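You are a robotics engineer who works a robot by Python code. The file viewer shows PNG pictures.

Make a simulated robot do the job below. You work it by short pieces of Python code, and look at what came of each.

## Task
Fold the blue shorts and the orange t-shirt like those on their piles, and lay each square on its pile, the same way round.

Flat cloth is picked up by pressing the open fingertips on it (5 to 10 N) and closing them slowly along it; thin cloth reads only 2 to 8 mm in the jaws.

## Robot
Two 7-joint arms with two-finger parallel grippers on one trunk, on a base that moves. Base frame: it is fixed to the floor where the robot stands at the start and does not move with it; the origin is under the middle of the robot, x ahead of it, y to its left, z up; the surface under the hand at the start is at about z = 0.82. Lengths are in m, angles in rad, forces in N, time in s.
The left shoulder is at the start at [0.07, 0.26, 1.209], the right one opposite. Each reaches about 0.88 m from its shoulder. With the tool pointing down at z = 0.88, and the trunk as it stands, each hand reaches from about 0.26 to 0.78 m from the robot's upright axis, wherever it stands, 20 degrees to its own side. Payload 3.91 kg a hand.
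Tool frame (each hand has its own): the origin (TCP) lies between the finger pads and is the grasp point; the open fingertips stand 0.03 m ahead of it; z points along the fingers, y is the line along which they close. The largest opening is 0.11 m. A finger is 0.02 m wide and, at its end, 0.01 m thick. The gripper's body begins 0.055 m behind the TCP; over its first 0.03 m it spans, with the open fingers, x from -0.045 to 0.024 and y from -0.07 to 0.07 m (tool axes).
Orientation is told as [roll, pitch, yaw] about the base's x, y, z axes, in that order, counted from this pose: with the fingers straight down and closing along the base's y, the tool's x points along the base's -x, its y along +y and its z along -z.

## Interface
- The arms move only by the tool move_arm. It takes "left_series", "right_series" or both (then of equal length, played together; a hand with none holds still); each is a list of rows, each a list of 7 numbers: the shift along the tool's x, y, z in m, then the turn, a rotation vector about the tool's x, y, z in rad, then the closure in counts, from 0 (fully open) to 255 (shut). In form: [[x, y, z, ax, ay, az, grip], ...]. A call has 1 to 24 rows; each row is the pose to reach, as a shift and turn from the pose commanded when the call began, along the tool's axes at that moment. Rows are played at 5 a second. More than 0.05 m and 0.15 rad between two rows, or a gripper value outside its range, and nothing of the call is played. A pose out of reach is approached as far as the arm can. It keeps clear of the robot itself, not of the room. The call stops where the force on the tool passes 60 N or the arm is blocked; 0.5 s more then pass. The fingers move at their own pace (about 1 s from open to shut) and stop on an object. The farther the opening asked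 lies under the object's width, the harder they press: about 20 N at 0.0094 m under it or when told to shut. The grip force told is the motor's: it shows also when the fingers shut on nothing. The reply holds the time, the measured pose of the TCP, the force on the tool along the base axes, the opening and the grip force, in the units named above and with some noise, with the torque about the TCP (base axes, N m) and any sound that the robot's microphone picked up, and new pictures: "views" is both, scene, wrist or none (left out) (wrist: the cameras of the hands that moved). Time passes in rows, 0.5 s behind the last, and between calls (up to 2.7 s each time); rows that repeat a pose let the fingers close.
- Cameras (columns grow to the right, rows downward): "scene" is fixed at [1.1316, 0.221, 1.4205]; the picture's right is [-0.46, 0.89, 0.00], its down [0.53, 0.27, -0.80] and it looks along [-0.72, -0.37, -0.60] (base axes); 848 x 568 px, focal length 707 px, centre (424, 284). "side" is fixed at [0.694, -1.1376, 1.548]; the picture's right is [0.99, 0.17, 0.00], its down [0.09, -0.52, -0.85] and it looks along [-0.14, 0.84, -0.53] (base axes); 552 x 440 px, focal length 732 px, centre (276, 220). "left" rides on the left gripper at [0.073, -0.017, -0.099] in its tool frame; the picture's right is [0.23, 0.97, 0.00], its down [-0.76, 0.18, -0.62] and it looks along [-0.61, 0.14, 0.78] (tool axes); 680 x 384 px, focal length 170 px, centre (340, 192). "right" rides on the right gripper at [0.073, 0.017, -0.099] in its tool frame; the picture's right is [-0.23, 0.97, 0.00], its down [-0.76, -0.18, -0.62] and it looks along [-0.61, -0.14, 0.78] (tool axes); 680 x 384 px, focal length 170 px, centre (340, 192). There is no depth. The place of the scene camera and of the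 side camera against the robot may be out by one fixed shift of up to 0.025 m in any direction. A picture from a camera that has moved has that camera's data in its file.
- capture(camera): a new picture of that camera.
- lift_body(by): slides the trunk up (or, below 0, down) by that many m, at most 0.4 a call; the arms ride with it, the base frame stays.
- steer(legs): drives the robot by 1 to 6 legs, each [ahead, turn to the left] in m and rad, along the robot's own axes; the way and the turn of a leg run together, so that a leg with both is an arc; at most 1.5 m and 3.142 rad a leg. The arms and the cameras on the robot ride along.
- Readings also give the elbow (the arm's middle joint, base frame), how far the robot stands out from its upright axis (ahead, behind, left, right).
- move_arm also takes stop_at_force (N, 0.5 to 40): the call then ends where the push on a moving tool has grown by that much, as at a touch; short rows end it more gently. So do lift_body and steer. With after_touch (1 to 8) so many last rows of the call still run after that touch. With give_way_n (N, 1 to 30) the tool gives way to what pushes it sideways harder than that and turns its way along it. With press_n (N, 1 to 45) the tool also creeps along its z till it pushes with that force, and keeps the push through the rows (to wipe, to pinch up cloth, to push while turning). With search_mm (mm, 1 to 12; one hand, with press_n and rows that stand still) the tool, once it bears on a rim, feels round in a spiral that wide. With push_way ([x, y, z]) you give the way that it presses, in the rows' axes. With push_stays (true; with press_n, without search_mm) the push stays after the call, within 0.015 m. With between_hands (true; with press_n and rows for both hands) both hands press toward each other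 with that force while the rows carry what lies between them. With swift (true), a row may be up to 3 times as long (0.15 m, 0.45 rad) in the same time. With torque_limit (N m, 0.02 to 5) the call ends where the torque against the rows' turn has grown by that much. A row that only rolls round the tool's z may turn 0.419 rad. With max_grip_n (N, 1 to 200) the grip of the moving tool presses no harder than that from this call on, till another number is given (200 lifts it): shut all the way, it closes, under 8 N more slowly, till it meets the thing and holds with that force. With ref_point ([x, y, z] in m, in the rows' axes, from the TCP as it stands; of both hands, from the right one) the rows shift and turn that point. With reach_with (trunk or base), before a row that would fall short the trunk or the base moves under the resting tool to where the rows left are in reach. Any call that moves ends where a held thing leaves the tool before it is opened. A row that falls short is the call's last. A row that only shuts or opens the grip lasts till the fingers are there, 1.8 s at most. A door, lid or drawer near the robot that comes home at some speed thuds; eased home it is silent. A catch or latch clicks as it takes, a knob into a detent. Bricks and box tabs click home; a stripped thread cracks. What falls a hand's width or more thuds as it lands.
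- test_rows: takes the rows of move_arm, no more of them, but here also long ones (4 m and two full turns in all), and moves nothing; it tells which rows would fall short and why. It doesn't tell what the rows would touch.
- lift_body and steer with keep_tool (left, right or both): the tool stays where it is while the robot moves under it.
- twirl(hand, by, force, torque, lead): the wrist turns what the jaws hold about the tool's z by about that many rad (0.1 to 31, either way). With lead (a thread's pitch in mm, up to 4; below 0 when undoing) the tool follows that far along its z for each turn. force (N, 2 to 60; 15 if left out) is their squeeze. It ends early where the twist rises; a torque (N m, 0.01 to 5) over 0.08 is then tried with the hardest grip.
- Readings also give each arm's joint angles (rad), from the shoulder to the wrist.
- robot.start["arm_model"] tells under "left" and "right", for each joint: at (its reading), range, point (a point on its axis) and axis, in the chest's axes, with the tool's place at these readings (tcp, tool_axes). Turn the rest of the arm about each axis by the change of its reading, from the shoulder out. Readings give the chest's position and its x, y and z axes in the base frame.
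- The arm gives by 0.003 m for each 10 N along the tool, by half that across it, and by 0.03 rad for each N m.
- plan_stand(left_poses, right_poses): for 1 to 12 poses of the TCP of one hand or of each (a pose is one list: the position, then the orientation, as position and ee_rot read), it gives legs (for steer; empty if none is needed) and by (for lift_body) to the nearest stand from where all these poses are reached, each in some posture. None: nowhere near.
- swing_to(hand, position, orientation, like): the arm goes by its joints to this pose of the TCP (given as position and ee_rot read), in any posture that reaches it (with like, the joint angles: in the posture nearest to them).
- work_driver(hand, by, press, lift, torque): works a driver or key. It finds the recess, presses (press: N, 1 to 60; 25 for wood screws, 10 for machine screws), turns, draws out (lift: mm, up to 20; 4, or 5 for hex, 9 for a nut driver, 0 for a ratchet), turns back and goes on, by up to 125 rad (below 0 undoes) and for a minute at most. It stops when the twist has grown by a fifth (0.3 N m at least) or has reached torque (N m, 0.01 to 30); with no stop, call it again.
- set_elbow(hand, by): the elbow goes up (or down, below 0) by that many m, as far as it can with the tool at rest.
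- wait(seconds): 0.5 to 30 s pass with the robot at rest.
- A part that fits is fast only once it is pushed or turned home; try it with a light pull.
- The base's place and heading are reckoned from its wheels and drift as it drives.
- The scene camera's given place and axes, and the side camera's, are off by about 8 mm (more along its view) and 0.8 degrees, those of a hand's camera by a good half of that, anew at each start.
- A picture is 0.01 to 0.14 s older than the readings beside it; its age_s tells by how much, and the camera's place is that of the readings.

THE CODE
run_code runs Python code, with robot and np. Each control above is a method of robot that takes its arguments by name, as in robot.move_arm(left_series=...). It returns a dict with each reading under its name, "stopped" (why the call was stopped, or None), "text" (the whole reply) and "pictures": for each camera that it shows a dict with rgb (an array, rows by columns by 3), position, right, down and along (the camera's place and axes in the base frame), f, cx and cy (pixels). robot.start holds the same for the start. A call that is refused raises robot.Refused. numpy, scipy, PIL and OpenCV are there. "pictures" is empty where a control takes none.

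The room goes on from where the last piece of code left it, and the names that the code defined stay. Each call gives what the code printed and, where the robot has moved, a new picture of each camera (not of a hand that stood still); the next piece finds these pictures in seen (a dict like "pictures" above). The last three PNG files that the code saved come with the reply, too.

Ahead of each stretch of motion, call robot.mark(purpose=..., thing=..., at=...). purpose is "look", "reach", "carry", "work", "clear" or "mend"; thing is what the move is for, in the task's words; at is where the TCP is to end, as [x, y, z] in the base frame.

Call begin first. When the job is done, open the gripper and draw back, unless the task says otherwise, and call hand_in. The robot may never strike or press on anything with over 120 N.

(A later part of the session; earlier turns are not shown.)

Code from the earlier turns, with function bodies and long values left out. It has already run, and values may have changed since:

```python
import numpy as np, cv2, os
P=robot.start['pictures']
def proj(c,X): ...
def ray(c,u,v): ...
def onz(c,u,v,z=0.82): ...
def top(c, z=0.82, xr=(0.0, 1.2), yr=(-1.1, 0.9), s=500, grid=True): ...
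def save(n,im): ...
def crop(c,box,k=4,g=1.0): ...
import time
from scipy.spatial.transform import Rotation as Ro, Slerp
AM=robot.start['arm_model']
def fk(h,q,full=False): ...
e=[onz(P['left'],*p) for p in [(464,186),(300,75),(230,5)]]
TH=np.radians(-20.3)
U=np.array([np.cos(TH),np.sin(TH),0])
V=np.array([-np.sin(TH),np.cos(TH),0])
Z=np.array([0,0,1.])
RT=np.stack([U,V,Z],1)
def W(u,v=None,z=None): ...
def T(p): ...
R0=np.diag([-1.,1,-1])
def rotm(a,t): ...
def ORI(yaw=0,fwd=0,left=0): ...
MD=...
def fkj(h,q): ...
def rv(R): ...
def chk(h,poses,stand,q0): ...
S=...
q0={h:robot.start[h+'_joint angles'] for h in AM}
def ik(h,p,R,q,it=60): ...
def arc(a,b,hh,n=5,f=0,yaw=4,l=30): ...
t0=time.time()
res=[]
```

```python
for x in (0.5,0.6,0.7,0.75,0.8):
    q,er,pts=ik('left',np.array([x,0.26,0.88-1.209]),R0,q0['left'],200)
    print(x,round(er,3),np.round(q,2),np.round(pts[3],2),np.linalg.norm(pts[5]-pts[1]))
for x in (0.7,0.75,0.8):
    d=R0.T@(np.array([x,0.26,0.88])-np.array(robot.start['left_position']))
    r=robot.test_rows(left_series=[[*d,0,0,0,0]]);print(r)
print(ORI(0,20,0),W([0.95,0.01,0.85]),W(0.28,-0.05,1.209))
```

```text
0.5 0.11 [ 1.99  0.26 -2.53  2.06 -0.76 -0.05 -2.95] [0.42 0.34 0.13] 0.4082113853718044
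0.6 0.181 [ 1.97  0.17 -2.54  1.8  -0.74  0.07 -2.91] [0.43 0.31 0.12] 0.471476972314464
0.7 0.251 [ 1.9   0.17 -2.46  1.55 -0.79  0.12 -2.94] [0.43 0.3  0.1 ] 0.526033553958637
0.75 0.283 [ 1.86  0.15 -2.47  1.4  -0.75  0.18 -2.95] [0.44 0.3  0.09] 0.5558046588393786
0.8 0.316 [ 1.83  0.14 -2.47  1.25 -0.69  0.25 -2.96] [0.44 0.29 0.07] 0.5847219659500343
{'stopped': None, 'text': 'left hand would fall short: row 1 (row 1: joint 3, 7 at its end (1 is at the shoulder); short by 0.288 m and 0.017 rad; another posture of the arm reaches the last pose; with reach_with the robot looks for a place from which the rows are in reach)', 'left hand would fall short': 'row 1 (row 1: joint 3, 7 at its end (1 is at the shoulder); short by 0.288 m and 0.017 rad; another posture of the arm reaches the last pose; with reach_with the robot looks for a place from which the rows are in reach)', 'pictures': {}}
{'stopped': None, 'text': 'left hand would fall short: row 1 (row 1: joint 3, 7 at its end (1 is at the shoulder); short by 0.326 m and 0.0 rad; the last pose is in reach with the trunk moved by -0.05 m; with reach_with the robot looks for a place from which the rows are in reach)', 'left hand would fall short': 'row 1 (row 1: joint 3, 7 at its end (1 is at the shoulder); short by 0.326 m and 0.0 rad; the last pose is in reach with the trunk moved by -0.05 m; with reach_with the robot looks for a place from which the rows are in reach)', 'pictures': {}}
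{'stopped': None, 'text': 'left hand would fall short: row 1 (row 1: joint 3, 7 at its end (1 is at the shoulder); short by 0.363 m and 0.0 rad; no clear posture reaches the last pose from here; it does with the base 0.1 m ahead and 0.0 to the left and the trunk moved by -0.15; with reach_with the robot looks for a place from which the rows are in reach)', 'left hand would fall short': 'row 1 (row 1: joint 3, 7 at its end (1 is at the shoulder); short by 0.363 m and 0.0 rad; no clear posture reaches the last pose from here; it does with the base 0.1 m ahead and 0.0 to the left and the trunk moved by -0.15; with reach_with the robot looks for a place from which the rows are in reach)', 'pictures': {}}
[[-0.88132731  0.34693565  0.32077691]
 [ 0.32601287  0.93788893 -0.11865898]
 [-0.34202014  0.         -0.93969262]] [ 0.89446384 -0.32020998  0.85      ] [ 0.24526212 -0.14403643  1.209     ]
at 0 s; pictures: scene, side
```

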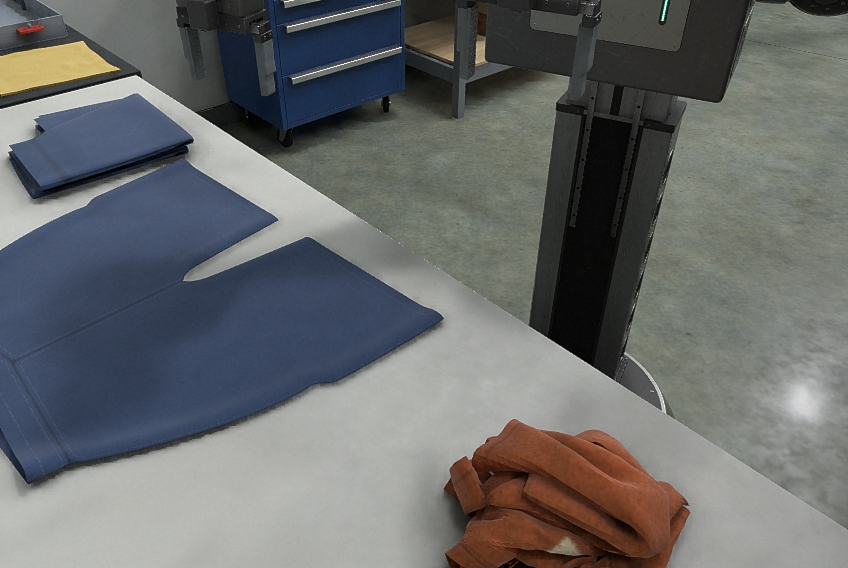

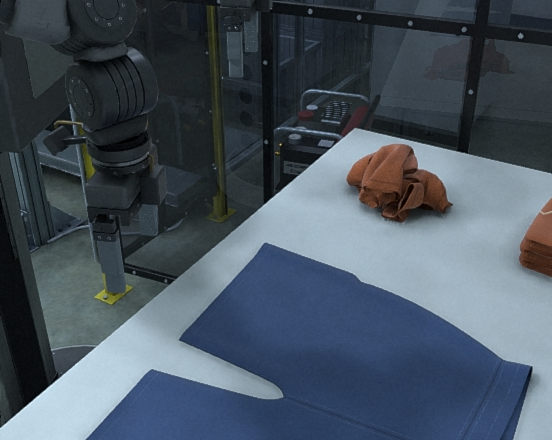

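```python
rng=np.random.default_rng(0)
def sols(h,p,R,n=60):
    m=MD[h];out=[]
    for i in range(n):
        q,er,pts=ik(h,np.array(p),R,m['lo']+(m['hi']-m['lo'])*rng.random(7),120)
        if er<1e-3 and all(np.abs(q-o[0]).max()>0.35 for o in out): out.append((q,pts[3]))
    return sorted(out,key=lambda o:o[0][0])
for h,p in (('left',(0.45,0.2,-0.33)),('left',(0.68,0.2,-0.33)),('left',(0.45,-0.15,-0.33)),('left',(0.45,0.2,0.1)),('right',(0.45,-0.2,-0.33))):
    print(h,p)
    for q,el in sols(h,p,R0): print('  ',np.round(q,2),np.round(el,2))
```

```text
left (0.45, 0.2, -0.33)
left (0.68, 0.2, -0.33)
   [ 0.88 -0.07 -0.08  1.04  0.05 -1.92  0.06] [ 0.38  0.23 -0.22]
   [ 0.9  -0.05 -0.25  1.    0.47 -1.93 -0.25] [ 0.39  0.23 -0.21]
   [ 0.92 -0.11  0.18  0.96 -0.63 -1.93  0.57] [ 0.39  0.23 -0.2 ]
   [ 0.99 -0.07 -0.41  0.8   1.01 -1.93 -0.7 ] [ 0.4   0.22 -0.18]
   [ 1.1  -0.04  0.26  0.55 -1.31 -1.83  1.22] [ 0.42  0.25 -0.15]
   [ 1.31 -0.24  0.36  0.21  1.43 -1.15 -1.28] [ 0.44  0.18 -0.07]
   [ 1.38  0.03 -0.67  0.13 -1.43 -0.9   1.51] [ 0.45  0.25 -0.05]
   [ 1.41 -0.2   0.78  0.07  1.42 -0.76 -1.31] [ 0.44  0.21 -0.04]
   [ 1.47 -0.08  1.99  0.09  1.42  0.41 -1.63] [ 0.45  0.26 -0.05]
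   [ 1.5   0.02 -1.82  0.38 -1.41  0.2   1.96] [ 0.45  0.24 -0.03]
   [ 1.58 -0.26  2.11  0.63  1.24  0.43 -2.01] [ 0.44  0.19 -0.01]
left (0.45, -0.15, -0.33)
left (0.45, 0.2, 0.1)
   [ 2.68  0.32 -2.14  1.66 -1.43  1.01  2.67] [0.25 0.35 0.32]
right (0.45, -0.2, -0.33)
at 0 s; pictures: none, as the robot has not moved
```

```python
def ik5(h,p,R,q,it=80):
    m=MD[h];q=np.array(q,float);z=R[:,2]
    for k in range(it):
        x,Rc,J,pts=fkj(h,q)
        zc=Rc[:,2]
        er=np.concatenate([p-x,0.25*(z-zc)]);J=np.vstack([J[:3],0.25*np.cross(J[3:].T,zc).T])
        n=np.linalg.norm(er)
        if n<2e-4: break
        lam=min(1e-6+0.05*n,0.01)
        if n>0.15: er*=0.15/n
        w=np.ones(7);w[6]=0
        for _ in range(3):
            Jw=J*w;dq=Jw.T@np.linalg.solve(Jw@Jw.T+lam*np.eye(6),er)
            bad=(((q+dq<m['lo']+.02)&(dq<0))|((q+dq>m['hi']-.02)&(dq>0)))&(w>0)
            if not bad.any(): break
            w[bad]=0
        q=np.clip(q+dq,m['lo']+.02,m['hi']-.02)
        if np.abs(dq).max()<1e-4: break
    x,Rc,J,pts=fkj(h,q)
    a=rv(R@Rc.T)@J[3:,6]
    q[6]=(q[6]+a+np.pi)%(2*np.pi)-np.pi
    return q,n,pts
def sols(h,p,R,n=80,d=0.3):
    m=MD[h];out=[]
    for i in range(n):
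        q,er,pts=ik5(h,np.array(p),R,m['lo']+(m['hi']-m['lo'])*rng.random(7))
        if er<1e-3 and all(np.abs(q-o[0])[:6].max()>d for o in out): out.append((q,pts[3]))
    return sorted(out,key=lambda o:o[0][0])
for h,p in (('left',(0.3,0.2,-0.33)),('left',(0.45,0.2,-0.33)),('left',(0.6,0.2,-0.33)),('left',(0.45,-0.15,-0.33)),('left',(0.45,0.2,0.1)),('left',(0.45,0.2,-0.5)),('right',(0.45,-0.2,-0.33))):
    print(h,p)
    for q,el in sols(h,p,R0): print('  ',np.round(q,2),np.round(el,2))
```

```text
left (0.3, 0.2, -0.33)
left (0.45, 0.2, -0.33)
   [ 1.52  0.53 -1.75  2.01 -1.4  -0.12  3.04] [ 0.41  0.43 -0.02]
   [ 1.72  0.48 -2.06  2.03 -1.14 -0.06  3.08] [0.42 0.41 0.04]
   [ 1.91  0.33 -2.41  2.05 -0.79 -0.01  3.14] [0.42 0.36 0.1 ]
left (0.6, 0.2, -0.33)
   [ 1.58  0.34 -1.85  1.29 -1.31  0.08  2.53] [ 0.44  0.36 -0.01]
   [ 1.75  0.27 -2.23  1.38 -0.99  0.28  2.7 ] [0.44 0.34 0.05]
   [ 1.87  0.17 -2.54  1.43 -0.68  0.4   2.87] [0.44 0.31 0.09]
left (0.45, -0.15, -0.33)
left (0.45, 0.2, 0.1)
   [ 2.7   0.31 -2.17  1.67 -1.38  1.03  2.68] [0.24 0.35 0.33]
   [ 2.84  0.23 -2.45  1.73 -0.99  1.13  2.84] [0.2  0.33 0.35]
left (0.45, 0.2, -0.5)
   [ 0.13 -0.05 -0.1   1.74 -0.11 -1.87  0.22] [ 0.15  0.24 -0.37]
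   [ 0.14  0.02 -0.25  1.74  0.2  -1.87  0.06] [ 0.15  0.26 -0.37]
   [ 0.15 -0.19  0.18  1.71 -0.69 -1.9   0.52] [ 0.16  0.2  -0.36]
   [ 0.2   0.13 -0.49  1.71  0.69 -1.9  -0.2 ] [ 0.17  0.29 -0.36]
   [ 0.24 -0.31  0.44  1.64 -1.17 -1.98  0.76] [ 0.18  0.16 -0.35]
   [ 0.32  0.22 -0.76  1.64  1.19 -1.98 -0.45] [ 0.21  0.32 -0.35]
   [ 0.96  0.49 -1.43  1.6  -1.41 -0.53  2.59] [ 0.36  0.41 -0.2 ]
   [ 1.19  0.47 -1.84  1.65 -1.15 -0.37  2.71] [ 0.39  0.41 -0.14]
   [ 1.5   0.28 -2.46  1.71 -0.68 -0.18  2.95] [ 0.44  0.35 -0.05]
right (0.45, -0.2, -0.33)
   [ 1.67  0.49 -1.99  2.03 -1.2  -0.08  3.07] [ 0.42 -0.41  0.02]
   [ 1.86  0.38 -2.31  2.04 -0.9  -0.02  3.12] [ 0.42 -0.38  0.08]
at 0 s; pictures: none, as the robot has not moved
```

```python
QD=np.array([0.3,0.1,-0.1,1.4,0,-1.5,0.])
def RB(yaw=0,fwd=0,left=0): return RT.T@ORI(yaw,fwd,left)
def reachmap(h,cz,R,z=0.85,seed=QD):
    xs=np.arange(0.85,0.14,-0.05);ys=np.arange(0.6,-0.41,-0.05);rows=[]
    for x in xs:
        s=''
        for y in ys:
            q,er,pts=ik5(h,np.array([x,y,z-cz]),R,seed,40)
            s+='#' if er<2e-3 and abs(q[6])<2.95 else '.'
        rows.append('%.2f '%x+s)
    return rows
t0=time.time()
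print('y from 0.6 to -0.4; y=0 at col 12')
for cz in (1.21,1.31,1.41):
    ms=[reachmap('left',cz,RB(0,f)) for f in (0,15,30)]
    print(cz)
    for r in zip(*ms): print('   '.join(r))
print(time.time()-t0)
```

```text
y from 0.6 to -0.4; y=0 at col 12
1.21
0.85 .....................   0.85 .....................   0.85 .....................
0.80 .....................   0.80 .....................   0.80 ...########..........
0.75 .....................   0.75 ...#########.........   0.75 .############........
0.70 ...#########.........   0.70 .#############.......   0.70 ###############......
0.65 .############........   0.65 ##############.......   0.65 ###############......
0.60 ###........##........   0.60 ###############......   0.60 ################.....
0.55 #............#.......   0.55 ###############......   0.55 ################.....
0.50 .....................   0.50 ###.........###......   0.50 ################.....
0.45 .....................   0.45 #.............##.....   0.45 #################....
0.40 .....................   0.40 ...............#.....   0.40 #################....
0.35 .....................   0.35 .....................   0.35 ...##....##.....#....
0.30 .....................   0.30 .....................   0.30 .....................
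0.25 .....................   0.25 .....................   0.25 .....................
0.20 .....................   0.20 .....................   0.20 .....................
0.15 .....................   0.15 .....................   0.15 .....................
1.31
0.85 .....................   0.85 .....................   0.85 .....................
0.80 .....................   0.80 .....................   0.80 .....................
0.75 .....................   0.75 ......###............   0.75 ...#########.........
0.70 .....####............   0.70 ..##########.........   0.70 .#############.......
0.65 ..###########........   0.65 ##############.......   0.65 ###############......
0.60 ##############.......   0.60 ###############......   0.60 ################.....
0.55 ##############.......   0.55 ###############......   0.55 ################.....
0.50 ##############.......   0.50 ################.....   0.50 ################.....
0.45 #####....######......   0.45 ################.....   0.45 #################....
0.40 ###.........###......   0.40 ################.....   0.40 #################....
0.35 ##...........###.....   0.35 #################....   0.35 #################....
0.30 #.............##.....   0.30 #################....   0.30 #################....
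0.25 ......###.....##.....   0.25 #################....   0.25 #################....
0.20 ....######.....##....   0.20 #################....   0.20 ....#######...###....
0.15 ....###.###....##....   0.15 ...###...###...##....   0.15 ...#######...........
1.41
0.85 .....................   0.85 .....................   0.85 .....................
0.80 .....................   0.80 .....................   0.80 .....................
0.75 .....................   0.75 .....................   0.75 .....................
0.70 .....................   0.70 .......#.............   0.70 ...########..........
0.65 ......###............   0.65 ...#########.........   0.65 .############........
0.60 ..##########.........   0.60 .#############.......   0.60 ##############.......
0.55 .#############.......   0.55 ###############......   0.55 ###############......
0.50 ###############......   0.50 ###############......   0.50 ################.....
0.45 ###############......   0.45 ################.....   0.45 ################.....
0.40 ###############......   0.40 ################.....   0.40 ################.....
0.35 ################.....   0.35 ################.....   0.35 #################....
0.30 ################.....   0.30 #################....   0.30 #################....
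0.25 ################.....   0.25 #################....   0.25 #################....
0.20 #################....   0.20 #################....   0.20 ################.....
0.15 #################....   0.15 #################....   0.15 ################.....
13.99853229522705
at 0 s; pictures: none, as the robot has not moved
```

```python
last=dict(robot.start)
def upd(r,show=True):
    global last
    for k,v in r.items():
        if k!='pictures': last[k]=v
    if show:
        s='t=%.1f stop=%s'%(r.get('t',-1),r.get('stopped'))
        for h in ('left','right'):
            if h+'_position' in r:
                s+='\n %s uvz=%s w=%.4f gf=%.1f F=%s q=%s el=%s'%(h,np.round(T(r[h+'_position']),3),r[h+'_gripper_width'],r[h+'_grip_force'],np.round(np.array(r[h+'_wrist_force'])@RT,1),np.round(r[h+'_joint angles'],2),np.round(T(r[h+'_elbow']),2))
        for k in r:
            if k not in robot.start: s+='\n  %s: %s'%(k,r[k])
        print(s)
    return r
def cur(h):
    return T(last[h+'_position']), Ro.from_euler('xyz',last[h+'_ee_rot']).as_matrix()@R0
def eul(R): return Ro.from_matrix(R@R0.T).as_euler('xyz').tolist()
def stand():
    x,y,a=last['robot x, y, heading'];p=T([x,y,0]);return (p[0],p[1],np.degrees(a-TH),last['chest position'][2])
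def G(w): return float(np.clip(255*(1-w/0.11),0,255))
grip={'left':0.,'right':0.}
def interp(paths,step=0.04,astep=0.13,nmin=None):
    hs=list(paths);n=len(paths[hs[0]]);out={h:[] for h in hs}
    prev={h:(*cur(h),grip[h]) for h in hs}
    for i in range(n):
        nx={}
        for h in hs:
            w=paths[h][i]
            nx[h]=(np.array(w[0],float) if w[0] is not None else prev[h][0], w[1] if len(w)>1 and w[1] is not None else prev[h][1], w[2] if len(w)>2 and w[2] is not None else prev[h][2])
        st=step[i] if isinstance(step,(list,tuple)) else step
        k=max(max(np.linalg.norm(nx[h][0]-prev[h][0])/st,np.linalg.norm(rv(nx[h][1]@prev[h][1].T))/astep) for h in hs)
        k=max(int(np.ceil(k-1e-6)),1,(nmin[i] if nmin else 1))
        for j in range(1,k+1):
            s=j/k
            for h in hs:
                a,b=prev[h],nx[h]
                out[h].append((a[0]*(1-s)+b[0]*s,Ro.from_rotvec(s*rv(b[1]@a[1].T)).as_matrix()@a[1],a[2]*(1-s)+b[2]*s))
        prev=nx
    return out
def torows(seq,p0,Rc): return [[*(Rc.T@RT@(p-p0)),*rv(Rc.T@R),float(g)] for p,R,g in seq]
def test(seq):
    kw={}
    for h in seq:
        s=seq[h]; idx=sorted(set(np.linspace(0,len(s)-1,min(24,len(s))).round().astype(int)))
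        kw[h+'_series']=torows([s[i] for i in idx],*cur(h))
    return robot.test_rows(**kw)
def go(L=None,R=None,step=0.04,astep=0.13,nmin=None,dry=False,force=False,check=True,**kw):
    paths={h:p for h,p in (('left',L),('right',R)) if p}
    seq=interp(paths,step,astep,nmin);n=len(next(iter(seq.values())))
    if check or dry:
        t=test(seq)
        bad='fall short' in t['text'] and any('would fall short' in k for k in t)
        if dry or bad: print(n,'rows;',t['text'])
        if dry or (bad and not force): return None
    base={h:cur(h) for h in seq};i=0;nc=int(np.ceil(n/24));per=int(np.ceil(n/nc))
    while i<n:
        a={h+'_series':torows(seq[h][i:i+per],*base[h]) for h in seq}
        k2=dict(kw)
        if i+per<n: k2.pop('views',None)
        r=robot.move_arm(**a,**k2)
        for h in seq:
            e=seq[h][min(i+per,n)-1];base[h]=(e[0],e[1]);grip[h]=e[2]
        i+=per
        upd(r,show=(i>=n or r['stopped'] is not None))
        if r['stopped']: break
    return r
def mark(p,t,at): robot.mark(purpose=p,thing=t,at=[float(x) for x in W(at)])
def topT(c,z=0.82,ur=(0.35,1.25),vr=(-1.1,0.7),s=650,grid=True,g=1.0):
    Wd=int((vr[1]-vr[0])*s);H=int((ur[1]-ur[0])*s)
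    Y,X=np.meshgrid(vr[1]-(np.arange(Wd)+.5)/s,ur[1]-(np.arange(H)+.5)/s)
    uv,d=proj(c,np.stack([X,Y,np.full_like(X,z)],-1)@RT.T)
    uv[d<0.01]=-100
    im=cv2.remap(np.ascontiguousarray(c['rgb']),(uv[...,0]-.5).astype('f4'),(uv[...,1]-.5).astype('f4'),cv2.INTER_CUBIC)
    if g!=1: im=np.clip(im*float(g),0,255).astype('u1')
    if grid:
        ov=im.copy()
        for x in np.arange(np.ceil(ur[0]*10)/10,ur[1],0.1):
            r=int((ur[1]-x)*s); cv2.line(ov,(0,r),(Wd,r),(255,255,0),1)
        for y in np.arange(np.ceil(vr[0]*10)/10,vr[1],0.1):
            r=int((vr[1]-y)*s); cv2.line(ov,(r,0),(r,H),(255,255,0),1)
        im=cv2.addWeighted(im,0.7,ov,0.3,0)
        for x in np.arange(np.ceil(ur[0]*10)/10,ur[1],0.1): cv2.putText(im,'%.1f'%x,(2,int((ur[1]-x)*s)-2),0,0.4,(255,0,0),1)
        for y in np.arange(np.ceil(vr[0]*10)/10,vr[1],0.1): cv2.putText(im,'%.1f'%y,(int((vr[1]-y)*s)+2,12),0,0.4,(255,0,0),1)
    return im
def PT(c,u,v,z=0.82): return np.round(T(onz(c,u,v,z)),3)
for p in [(55,378),(28,385),(10,200)]:
    o,d=ray(P['side'],*p);print(p,[np.round(o+d*(y-o[1])/d[1],3).tolist() for y in (-0.1,0,0.1)])
print(test(interp({'left':[([0.43,0.15,1.15],)]})))
save('a.png',topT(P['side'],s=650));save('b.png',topT(P['right'],z=0.86,ur=(0.35,0.9),vr=(-1.05,-0.4),s=1400,g=1.5));save('c.png',crop(P['side'],(0,150,200,440),3,2.0))
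```

```text
(55, 378) [[0.046, -0.1, 0.448], [-0.016, 0.0, 0.342], [-0.079, 0.1, 0.237]]
(28, 385) [[-0.021, -0.1, 0.417], [-0.089, 0.0, 0.308], [-0.158, 0.1, 0.199]]
(10, 200) [[0.034, -0.1, 0.882], [-0.03, 0.0, 0.818], [-0.093, 0.1, 0.754]]
{'stopped': None, 'text': 'every row is in reach', 'every row is in reach': '', 'pictures': {}}
at 0 s; pictures: scene, side, a.png, b.png, c.png
```

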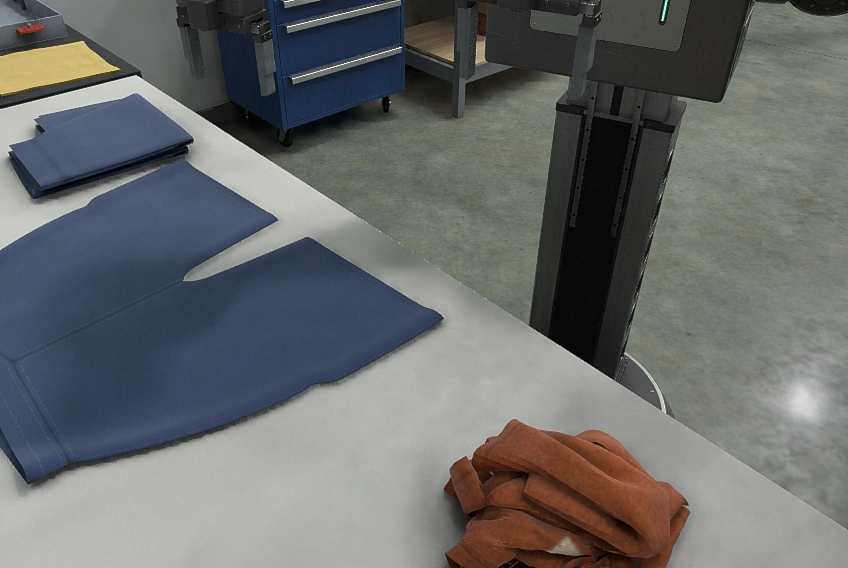

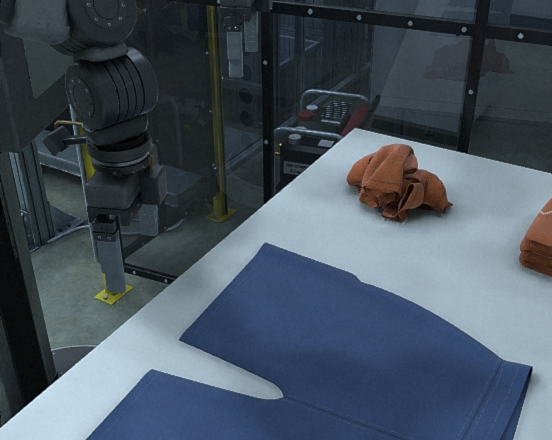

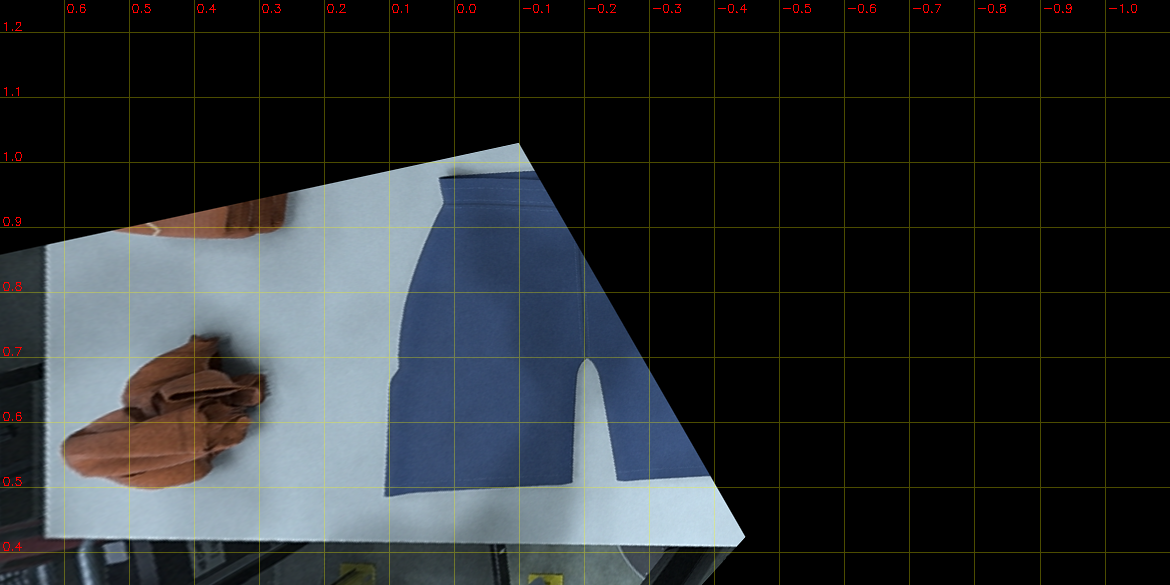

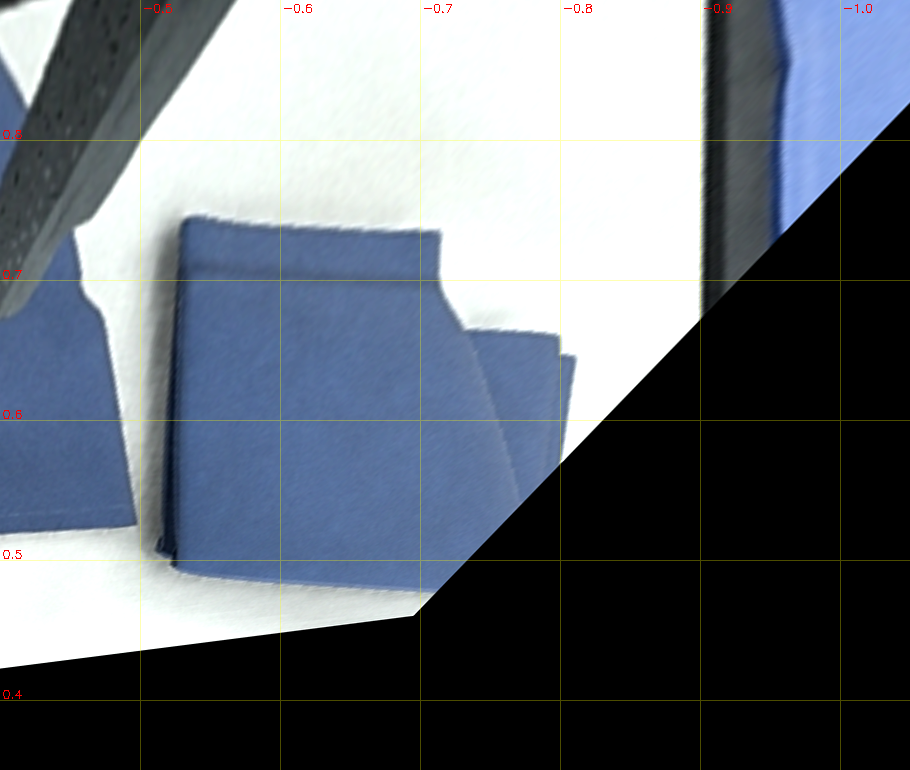

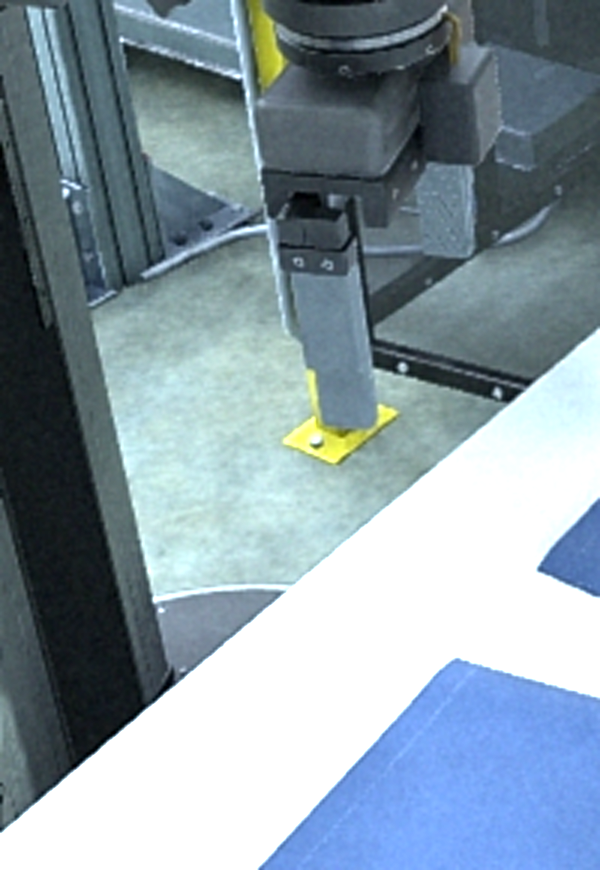

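```python
def chk(h,poses,st,seed=QD,n=60):
    u0,v0,hd,cz=st
    Rb=RT@rotm(Z,np.radians(hd));o=W(u0,v0,cz);q=np.array(seed);out=[]
    for p,R in poses:
        q,er,pts=ik5(h,Rb.T@(W(p)-o),Rb.T@R,q,n);out.append((er,q.copy(),T(pts[3]@Rb.T+o)))
    return out
def show(h,poses,st,seed=QD):
    for (p,R),(er,q,el) in zip(poses,chk(h,poses,st,seed)): print(' ',h,np.round(p,2),'err %.3f'%er,np.round(q,2),'el',np.round(el,2))
LA=[([0.95,0.0,1.0],ORI(4,20)),([0.95,0.0,0.85],ORI(4,20)),([0.965,-0.17,0.975],ORI(4,20))]
LB=[([0.965,-0.17,0.975],ORI(4,20)),([0.975,-0.33,0.86],ORI(4,20,0)),([0.975,-0.33,0.86],ORI(4,20,20))]
RA=[([0.525,0.09,1.0],ORI(4,20)),([0.525,0.09,0.85],ORI(4,20)),([0.545,-0.2,1.06],ORI(4,20))]
RBp=[([0.545,-0.2,1.06],ORI(4,20)),([0.565,-0.47,0.86],ORI(4,20,0)),([0.565,-0.47,0.86],ORI(4,20,25))]
for A,B in (((0.28,-0.03,-8,1.31),(0.28,-0.03,-45,1.31)),((0.27,-0.06,-5,1.31),(0.33,-0.1,-45,1.31))):
    print(A);show('left',LA,A);show('right',RA,A);print(B);show('left',LB,B);show('right',RBp,B)
```

```text
(0.28, -0.03, -8, 1.31)
  left [0.95 0.   1.  ] err 0.000 [ 0.71 -0.08 -0.34  1.43 -0.05 -1.83  0.6 ] el [0.65 0.14 1.04]
  left [0.95 0.   0.85] err 0.000 [ 0.61 -0.04 -0.43  1.13 -0.07 -1.42  0.69] el [0.62 0.16 1.02]
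  left [ 0.96 -0.17  0.98] err 0.000 [ 0.98 -0.35 -0.52  0.72 -0.06 -1.48  0.87] el [0.67 0.03 1.14]
  right [0.52 0.09 1.  ] err 0.081 [ 0.35 -0.18 -1.46  2.01 -0.   -1.86  1.26] el [ 0.46 -0.22  0.97]
  right [0.52 0.09 0.85] err 0.000 [ 0.33 -0.18 -1.57  1.73 -0.05 -1.83  1.42] el [ 0.44 -0.22  0.96]
  right [ 0.55 -0.2   1.06] err 0.199 [ 0.4   0.3  -1.19  2.15  0.68 -1.83  0.37] el [ 0.46 -0.4   0.97]
(0.28, -0.03, -45, 1.31)
  left [ 0.96 -0.17  0.98] err 0.000 [ 0.49  0.26 -0.06  1.71  0.01 -1.95  0.81] el [0.72 0.03 1.  ]
  left [ 0.98 -0.33  0.86] err 0.000 [ 0.78  0.1  -0.35  0.87 -0.07 -1.42  1.15] el [ 0.74 -0.08  1.06]
  left [ 0.98 -0.33  0.86] err 0.008 [ 1.08 -0.06 -0.56  0.18 -0.   -1.35  1.08] el [ 0.73 -0.17  1.16]
  right [ 0.55 -0.2   1.06] err 0.097 [-0.07 -0.21 -0.76  2.33 -0.31 -1.77  0.11] el [ 0.21 -0.19  0.94]
  right [ 0.56 -0.47  0.86] err 0.000 [ 0.19 -0.25 -0.06  1.74  0.09 -1.7  -0.86] el [ 0.28 -0.27  0.96]
  right [ 0.56 -0.47  0.86] err 0.000 [ 0.38 -0.32  0.17  1.5   0.47 -1.98 -1.24] el [ 0.34 -0.3   0.99]
(0.27, -0.06, -5, 1.31)
  left [0.95 0.   1.  ] err 0.000 [ 0.74 -0.09 -0.32  1.37 -0.05 -1.79  0.53] el [0.63 0.12 1.05]
  left [0.95 0.   0.85] err 0.000 [ 0.64 -0.06 -0.4   1.06 -0.06 -1.38  0.61] el [0.61 0.14 1.03]
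  left [ 0.96 -0.17  0.98] err 0.000 [ 1.   -0.36 -0.5   0.67 -0.05 -1.44  0.8 ] el [0.66 0.02 1.15]
  right [0.52 0.09 1.  ] err 0.079 [ 0.37 -0.24 -1.43  1.91 -0.   -1.86  1.28] el [ 0.46 -0.22  0.98]
  right [0.52 0.09 0.85] err 0.000 [ 0.34 -0.23 -1.54  1.64 -0.04 -1.81  1.43] el [ 0.45 -0.22  0.97]
  right [ 0.55 -0.2   1.06] err 0.133 [ 1.22  0.22 -2.4   2.44  1.44 -1.81  0.91] el [ 0.65 -0.42  1.16]
(0.33, -0.1, -45, 1.31)
  left [ 0.96 -0.17  0.98] err 0.048 [ 0.19  0.26  0.08  2.01 -0.   -1.82  0.75] el [0.7  0.03 0.96]
  left [ 0.98 -0.33  0.86] err 0.000 [ 0.51  0.18 -0.28  1.36 -0.15 -1.64  1.2 ] el [ 0.75 -0.07  1.  ]
  left [ 0.98 -0.33  0.86] err 0.000 [ 0.69  0.16 -0.49  1.08 -0.18 -1.82  1.24] el [ 0.78 -0.12  1.04]
  right [ 0.55 -0.2   1.06] err 0.072 [-0.13 -0.21 -0.96  2.42 -0.42 -1.98  0.36] el [ 0.25 -0.24  0.95]
  right [ 0.56 -0.47  0.86] err 0.000 [-0.02 -0.21 -0.2   1.98  0.08 -1.73 -0.76] el [ 0.27 -0.29  0.94]
  right [ 0.56 -0.47  0.86] err 0.019 [ 0.11 -0.37  0.07  1.8   0.4  -1.96 -1.16] el [ 0.34 -0.29  0.96]
at 0 s; pictures: none, as the robot has not moved
```

```python
res=[]
LA=[([0.95,0.0,0.97],ORI(4,25)),([0.95,0.0,0.85],ORI(4,25)),([0.965,-0.15,0.965],ORI(4,25))]
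LB=[LA[-1],([0.975,-0.33,0.86],ORI(4,25,0))]
RA=[([0.525,0.09,0.95],ORI(4,25)),([0.525,0.09,0.85],ORI(4,20)),([0.535,-0.05,0.96],ORI(4,25)),([0.545,-0.19,1.03],ORI(4,30,0))]
RBp=[RA[-1],([0.555,-0.35,0.96],ORI(4,25,0)),([0.565,-0.47,0.86],ORI(4,20,15))]
for cz in (1.33,1.37,1.41):
 for u0 in (0.24,0.27,0.3):
  for v0 in (-0.12,-0.06,0,0.06):
    ea=[];eb=[]
    for hd in (0,-10,-20):
        A=(u0,v0,hd,cz);ea.append((max(x[0] for x in chk('left',LA,A)+chk('right',RA,A)),hd))
    for hd in (-25,-35,-45,-55):
        A=(u0,v0,hd,cz);eb.append((max(x[0] for x in chk('left',LB,A)+chk('right',RBp,A)),hd))
    print(cz,u0,v0,[(round(float(a),3),b) for a,b in ea],[(round(float(a),3),b) for a,b in eb])
```

```text
1.33 0.24 -0.12 [(0.09, 0), (0.097, -10), (0.053, -20)] [(0.029, -25), (0.012, -35), (0.0, -45), (0.024, -55)]
1.33 0.24 -0.06 [(0.134, 0), (0.11, -10), (0.019, -20)] [(0.046, -25), (0.009, -35), (0.0, -45), (0.03, -55)]
1.33 0.24 0 [(0.099, 0), (0.099, -10), (0.088, -20)] [(0.081, -25), (0.043, -35), (0.006, -45), (0.038, -55)]
1.33 0.24 0.06 [(0.122, 0), (0.079, -10), (0.071, -20)] [(0.121, -25), (0.08, -35), (0.042, -45), (0.007, -55)]
1.33 0.27 -0.12 [(0.091, 0), (0.113, -10), (0.062, -20)] [(0.03, -25), (0.018, -35), (0.004, -45), (0.0, -55)]
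1.33 0.27 -0.06 [(0.138, 0), (0.134, -10), (0.025, -20)] [(0.029, -25), (0.009, -35), (0.0, -45), (0.012, -55)]
1.33 0.27 0 [(0.108, 0), (0.107, -10), (0.094, -20)] [(0.079, -25), (0.028, -35), (0.0, -45), (0.013, -55)]
1.33 0.27 0.06 [(0.133, 0), (0.084, -10), (0.076, -20)] [(0.11, -25), (0.065, -35), (0.028, -45), (0.0, -55)]
1.33 0.3 -0.12 [(0.164, 0), (0.099, -10), (0.072, -20)] [(0.03, -25), (0.021, -35), (0.008, -45), (0.0, -55)]
1.33 0.3 -0.06 [(0.144, 0), (0.138, -10), (0.131, -20)] [(0.086, -25), (0.011, -35), (0.008, -45), (0.0, -55)]
1.33 0.3 0 [(0.116, 0), (0.106, -10), (0.104, -20)] [(0.093, -25), (0.013, -35), (0.002, -45), (0.0, -55)]
1.33 0.3 0.06 [(0.145, 0), (0.132, -10), (0.082, -20)] [(0.101, -25), (0.079, -35), (0.017, -45), (0.0, -55)]
1.37 0.24 -0.12 [(0.006, 0), (0.02, -10), (0.054, -20)] [(0.029, -25), (0.0, -35), (0.0, -45), (0.0, -55)]
1.37 0.24 -0.06 [(0.112, 0), (0.0, -10), (0.0, -20)] [(0.062, -25), (0.024, -35), (0.009, -45), (0.0, -55)]
1.37 0.24 0 [(0.107, 0), (0.096, -10), (0.0, -20)] [(0.096, -25), (0.059, -35), (0.022, -45), (0.0, -55)]
1.37 0.24 0.06 [(0.099, 0), (0.082, -10), (0.005, -20)] [(0.133, -25), (0.095, -35), (0.058, -45), (0.022, -55)]
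1.37 0.27 -0.12 [(0.041, 0), (0.024, -10), (0.063, -20)] [(0.021, -25), (0.0, -35), (0.0, -45), (0.0, -55)]
1.37 0.27 -0.06 [(0.122, 0), (0.11, -10), (0.0, -20)] [(0.045, -25), (0.008, -35), (0.0, -45), (0.0, -55)]
1.37 0.27 0 [(0.113, 0), (0.104, -10), (0.092, -20)] [(0.08, -25), (0.043, -35), (0.007, -45), (0.0, -55)]
1.37 0.27 0.06 [(0.097, 0), (0.088, -10), (0.079, -20)] [(0.123, -25), (0.08, -35), (0.043, -45), (0.008, -55)]
1.37 0.3 -0.12 [(0.04, 0), (0.032, -10), (0.074, -20)] [(0.022, -25), (0.0, -35), (0.0, -45), (0.015, -55)]
1.37 0.3 -0.06 [(0.14, 0), (0.118, -10), (0.009, -20)] [(0.029, -25), (0.0, -35), (0.0, -45), (0.028, -55)]
1.37 0.3 0 [(0.116, 0), (0.111, -10), (0.099, -20)] [(0.074, -25), (0.029, -35), (0.0, -45), (0.023, -55)]
1.37 0.3 0.06 [(0.098, 0), (0.094, -10), (0.084, -20)] [(0.111, -25), (0.066, -35), (0.03, -45), (0.0, -55)]
1.41 0.24 -0.12 [(0.011, 0), (0.028, -10), (0.06, -20)] [(0.047, -25), (0.011, -35), (0.0, -45), (0.0, -55)]
1.41 0.24 -0.06 [(0.054, 0), (0.0, -10), (0.0, -20)] [(0.079, -25), (0.043, -35), (0.007, -45), (0.0, -55)]
1.41 0.24 0 [(0.101, 0), (0.025, -10), (0.0, -20)] [(0.119, -25), (0.076, -35), (0.04, -45), (0.006, -55)]
1.41 0.24 0.06 [(0.108, 0), (0.071, -10), (0.017, -20)] [(0.15, -25), (0.119, -35), (0.075, -45), (0.04, -55)]
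1.41 0.27 -0.12 [(0.0, 0), (0.029, -10), (0.067, -20)] [(0.03, -25), (0.0, -35), (0.0, -45), (0.0, -55)]
1.41 0.27 -0.06 [(0.111, 0), (0.0, -10), (0.0, -20)] [(0.063, -25), (0.026, -35), (0.0, -45), (0.0, -55)]
1.41 0.27 0 [(0.106, 0), (0.1, -10), (0.0, -20)] [(0.098, -25), (0.061, -35), (0.025, -45), (0.0, -55)]
1.41 0.27 0.06 [(0.096, 0), (0.086, -10), (0.0, -20)] [(0.135, -25), (0.098, -35), (0.061, -45), (0.026, -55)]
1.41 0.3 -0.12 [(0.001, 0), (0.037, -10), (0.078, -20)] [(0.014, -25), (0.014, -35), (0.0, -45), (0.0, -55)]
1.41 0.3 -0.06 [(0.116, 0), (0.011, -10), (0.0, -20)] [(0.047, -25), (0.011, -35), (0.005, -45), (0.0, -55)]
1.41 0.3 0 [(0.109, 0), (0.105, -10), (0.0, -20)] [(0.082, -25), (0.046, -35), (0.011, -45), (0.0, -55)]
1.41 0.3 0.06 [(0.093, 0), (0.093, -10), (0.083, -20)] [(0.125, -25), (0.084, -35), (0.047, -45), (0.013, -55)]
at 0 s; pictures: none, as the robot has not moved
```

```python
mark('reach','blue shorts',[0.95,0.0,0.85])
r=upd(robot.lift_body(by=0.18))
r=upd(robot.steer(legs=[[0,np.radians(-28.3)],[0.267,np.radians(-10)]]))
print(stand())
```

```text
t=2.8 stop=None
 left uvz=[0.431 0.153 1.342] w=0.1101 gf=0.0 F=[-0.2 -0.1  0.1] q=[ 2.59 -0.14 -2.34  1.74 -0.46  0.86 -2.73] el=[0.2  0.27 1.69]
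 right uvz=[ 0.536 -0.27   1.246] w=0.1101 gf=0.0 F=[0.3 0.  0. ] q=[-0.47  2.26  0.38  2.13 -1.07  0.4   2.52] el=[ 0.38 -0.44  1.6 ]
t=6.5 stop=None
 left uvz=[ 0.687 -0.214  1.342] w=0.1101 gf=0.1 F=[ 0.3 -0.1 -0.1] q=[ 2.59 -0.14 -2.34  1.74 -0.46  0.86 -2.73] el=[0.58 0.02 1.7 ]
 right uvz=[ 0.503 -0.609  1.246] w=0.1101 gf=0.0 F=[ 0.2 -0.   0.3] q=[-0.46  2.26  0.38  2.13 -1.07  0.4   2.52] el=[ 0.28 -0.65  1.6 ]
(np.float64(0.2496444171320685), np.float64(-0.06438870238473335), np.float64(-18.202763832791323), 1.389)
at 7 s; pictures: scene, right, left, side
```

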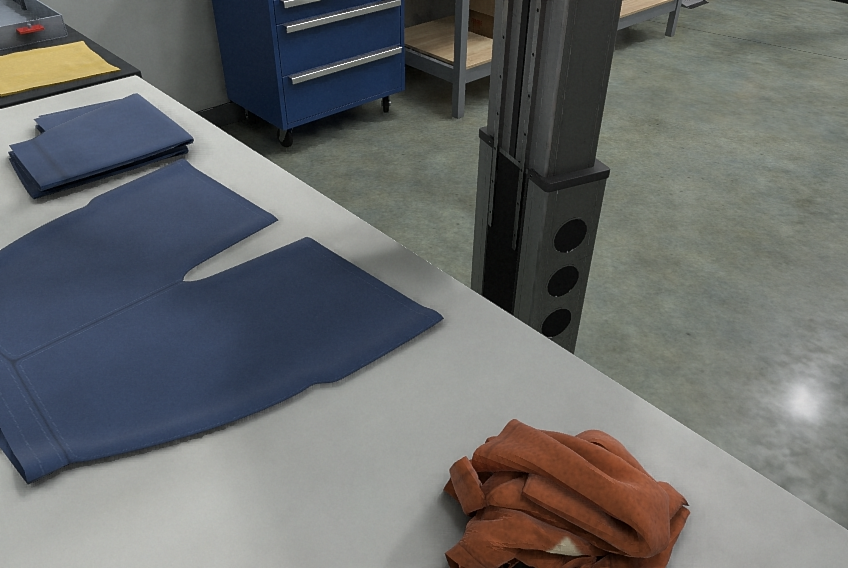

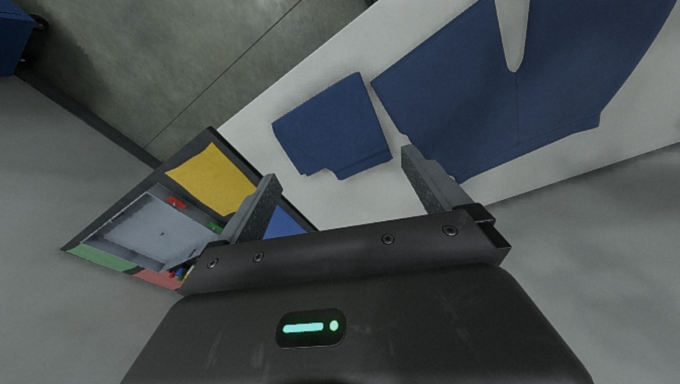

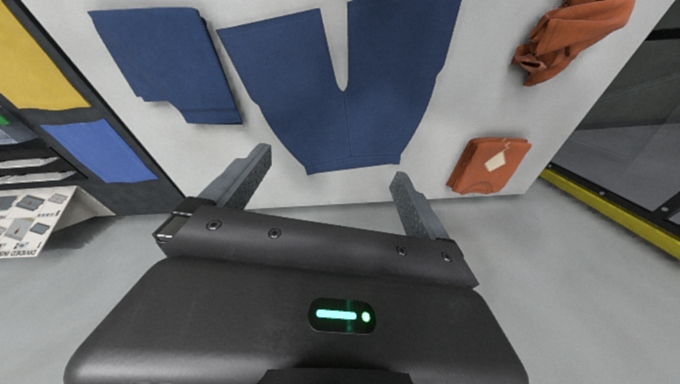

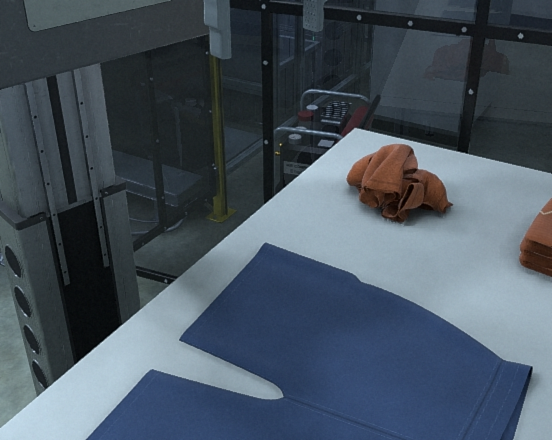

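```python
P1=dict(seen)
save('a.png',topT(P1['left'],s=700,g=1.2))
save('b.png',topT(P1['left'],z=0.865,ur=(0.8,1.22),vr=(0.15,0.62),s=2000,g=1.3))
save('c.png',topT(P1['right'],z=0.82,ur=(0.38,1.1),vr=(-1.0,0.15),s=1000,g=1.6))
```

```text
at 7 s; pictures: a.png, b.png, c.png
```

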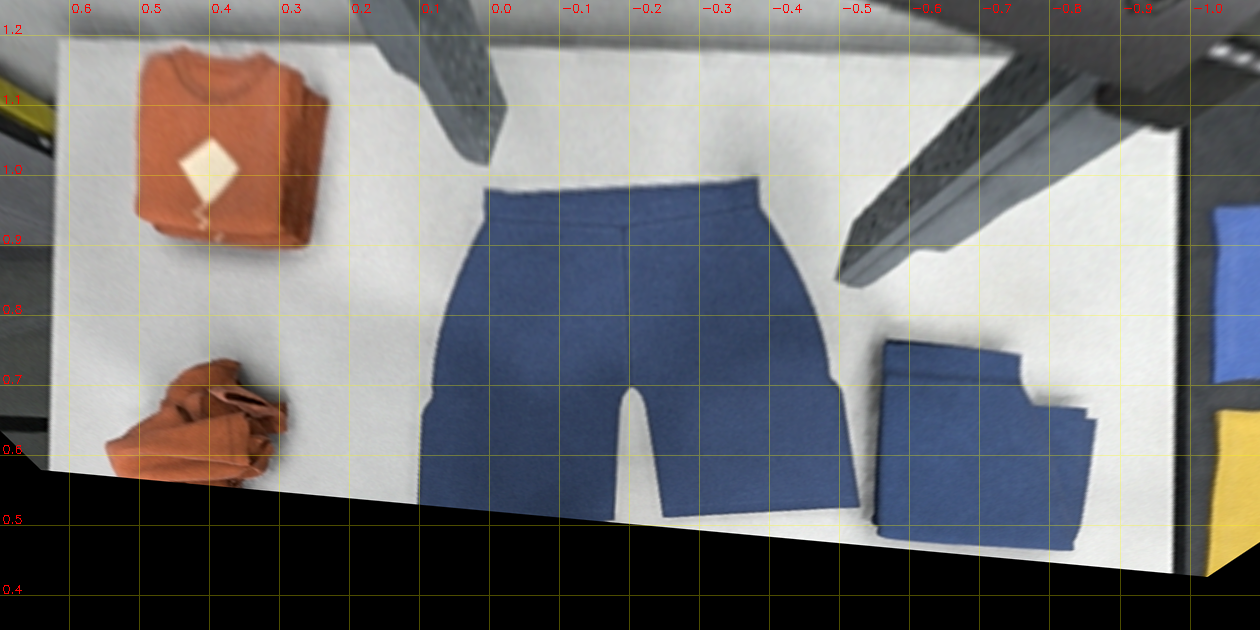

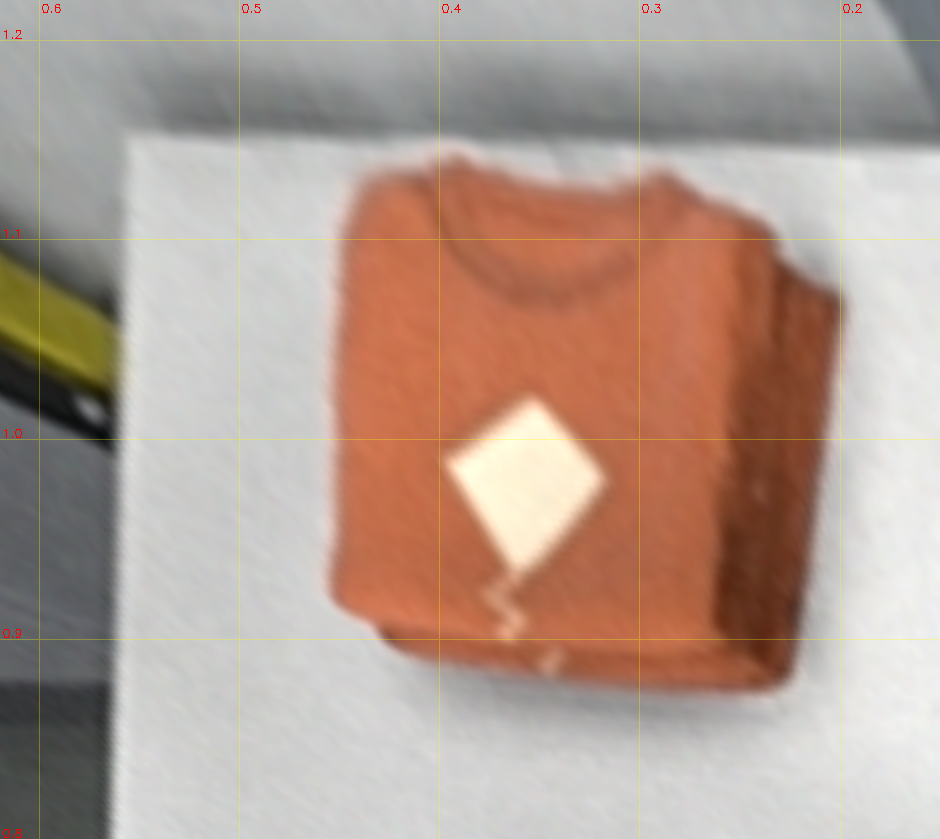

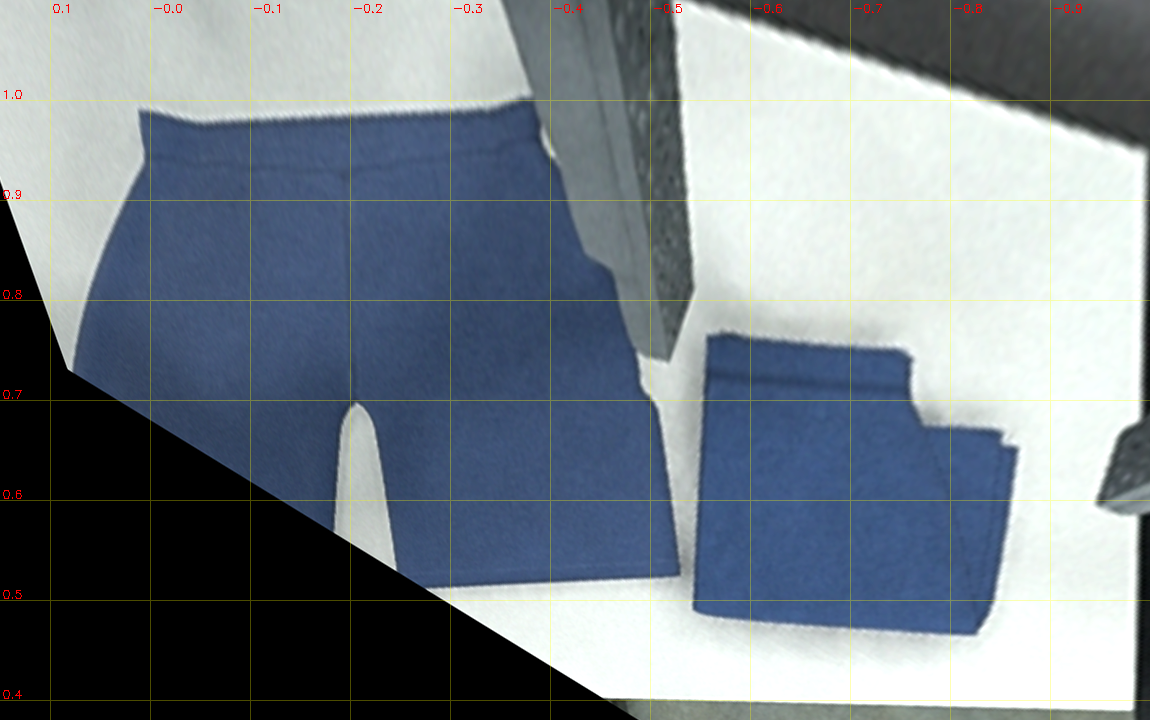

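```python
st=stand()
for f in (10,15,20,25):
    print(f);show('left',[([0.935,-0.01,0.95],ORI(4,f)),([0.935,-0.01,0.85],ORI(4,f))],st)
for f in (0,10,20):
    print(f);show('right',[([0.525,0.09,0.95],ORI(4,f)),([0.525,0.09,0.85],ORI(4,f))],st)
```

```text
10
  left [ 0.94 -0.01  0.95] err 0.000 [ 0.56  0.04 -0.08  1.28 -0.   -1.68  0.44] el [0.62 0.1  1.09]
  left [ 0.94 -0.01  0.85] err 0.000 [ 0.56  0.03 -0.1   0.96 -0.   -1.36  0.46] el [0.62 0.1  1.08]
15
  left [ 0.94 -0.01  0.95] err 0.000 [ 0.52  0.06 -0.13  1.35 -0.01 -1.62  0.49] el [0.61 0.11 1.08]
  left [ 0.94 -0.01  0.85] err 0.000 [ 0.51  0.06 -0.16  1.04 -0.01 -1.31  0.52] el [0.6  0.11 1.07]
20
  left [ 0.94 -0.01  0.95] err 0.000 [ 0.49  0.1  -0.2   1.4  -0.01 -1.56  0.56] el [0.6  0.13 1.07]
  left [ 0.94 -0.01  0.85] err 0.000 [ 0.47  0.1  -0.25  1.1  -0.01 -1.25  0.61] el [0.6  0.13 1.07]
25
  left [ 0.94 -0.01  0.95] err 0.000 [ 0.46  0.15 -0.27  1.45 -0.02 -1.5   0.64] el [0.6  0.15 1.07]
  left [ 0.94 -0.01  0.85] err 0.000 [ 0.45  0.15 -0.36  1.15 -0.01 -1.19  0.71] el [0.59 0.15 1.06]
0
  right [0.52 0.09 0.95] err 0.055 [ 0.17 -0.29 -1.4   1.64  0.27 -1.84  0.77] el [ 0.34 -0.22  1.04]
  right [0.52 0.09 0.85] err 0.046 [ 0.12 -0.29 -1.3   1.36 -0.07 -1.56  1.  ] el [ 0.32 -0.22  1.04]
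10
  right [0.52 0.09 0.95] err 0.062 [ 0.23 -0.21 -1.48  1.72  0.11 -1.72  1.  ] el [ 0.35 -0.26  1.03]
  right [0.52 0.09 0.85] err 0.020 [ 0.2  -0.32 -1.44  1.3  -0.06 -1.51  1.13] el [ 0.35 -0.22  1.05]
20
  right [0.52 0.09 0.95] err 0.000 [ 0.29 -0.37 -1.5   1.52 -0.25 -1.77  1.38] el [ 0.38 -0.21  1.06]
  right [0.52 0.09 0.85] err 0.000 [ 0.34 -0.36 -1.64  1.23 -0.27 -1.46  1.54] el [ 0.39 -0.21  1.06]
at 7 s; pictures: none, as the robot has not moved
```

```python
show('right',[([0.51,0.07,0.95],ORI(22,18)),([0.525,0.085,0.85],ORI(22,18))],st)
def swing(h,p,R,seed=QD):
    er,q,el=chk(h,[(p,R)],stand(),seed)[0]
    print('like',er,np.round(q,2))
    try: return upd(robot.swing_to(hand=h,position=W(p).tolist(),orientation=eul(R),like=[float(x) for x in q]))
    except robot.Refused as e: print('refused',e)
mark('reach','blue shorts',[0.91,-0.01,0.98])
r=swing('left',[0.91,-0.01,0.98],ORI(4,14))
```

```text
right [0.51 0.07 0.95] err 0.000 [ 0.18 -0.3  -1.33  1.65 -0.49 -1.75  1.12] el [ 0.35 -0.22  1.04]
  right [0.52 0.08 0.85] err 0.000 [ 0.34 -0.32 -1.53  1.28 -0.5  -1.38  1.36] el [ 0.39 -0.23  1.06]
like 1.5108994011811808e-06 [ 0.49  0.06 -0.13  1.5  -0.01 -1.77  0.5 ]
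t=12.3 stop=None
 left uvz=[ 0.91  -0.011  0.98 ] w=0.1101 gf=0.0 F=[ 0.1 -0.1 -0.1] q=[ 0.48  0.06 -0.14  1.52  0.02 -1.77  0.49] el=[0.6  0.12 1.07]
 right uvz=[ 0.501 -0.608  1.247] w=0.1101 gf=0.0 F=[ 0.1 -0.1 -0.1] q=[-0.47  2.26  0.38  2.13 -1.07  0.4   2.52] el=[ 0.28 -0.65  1.6 ]
at 12 s; pictures: scene, left, side
```

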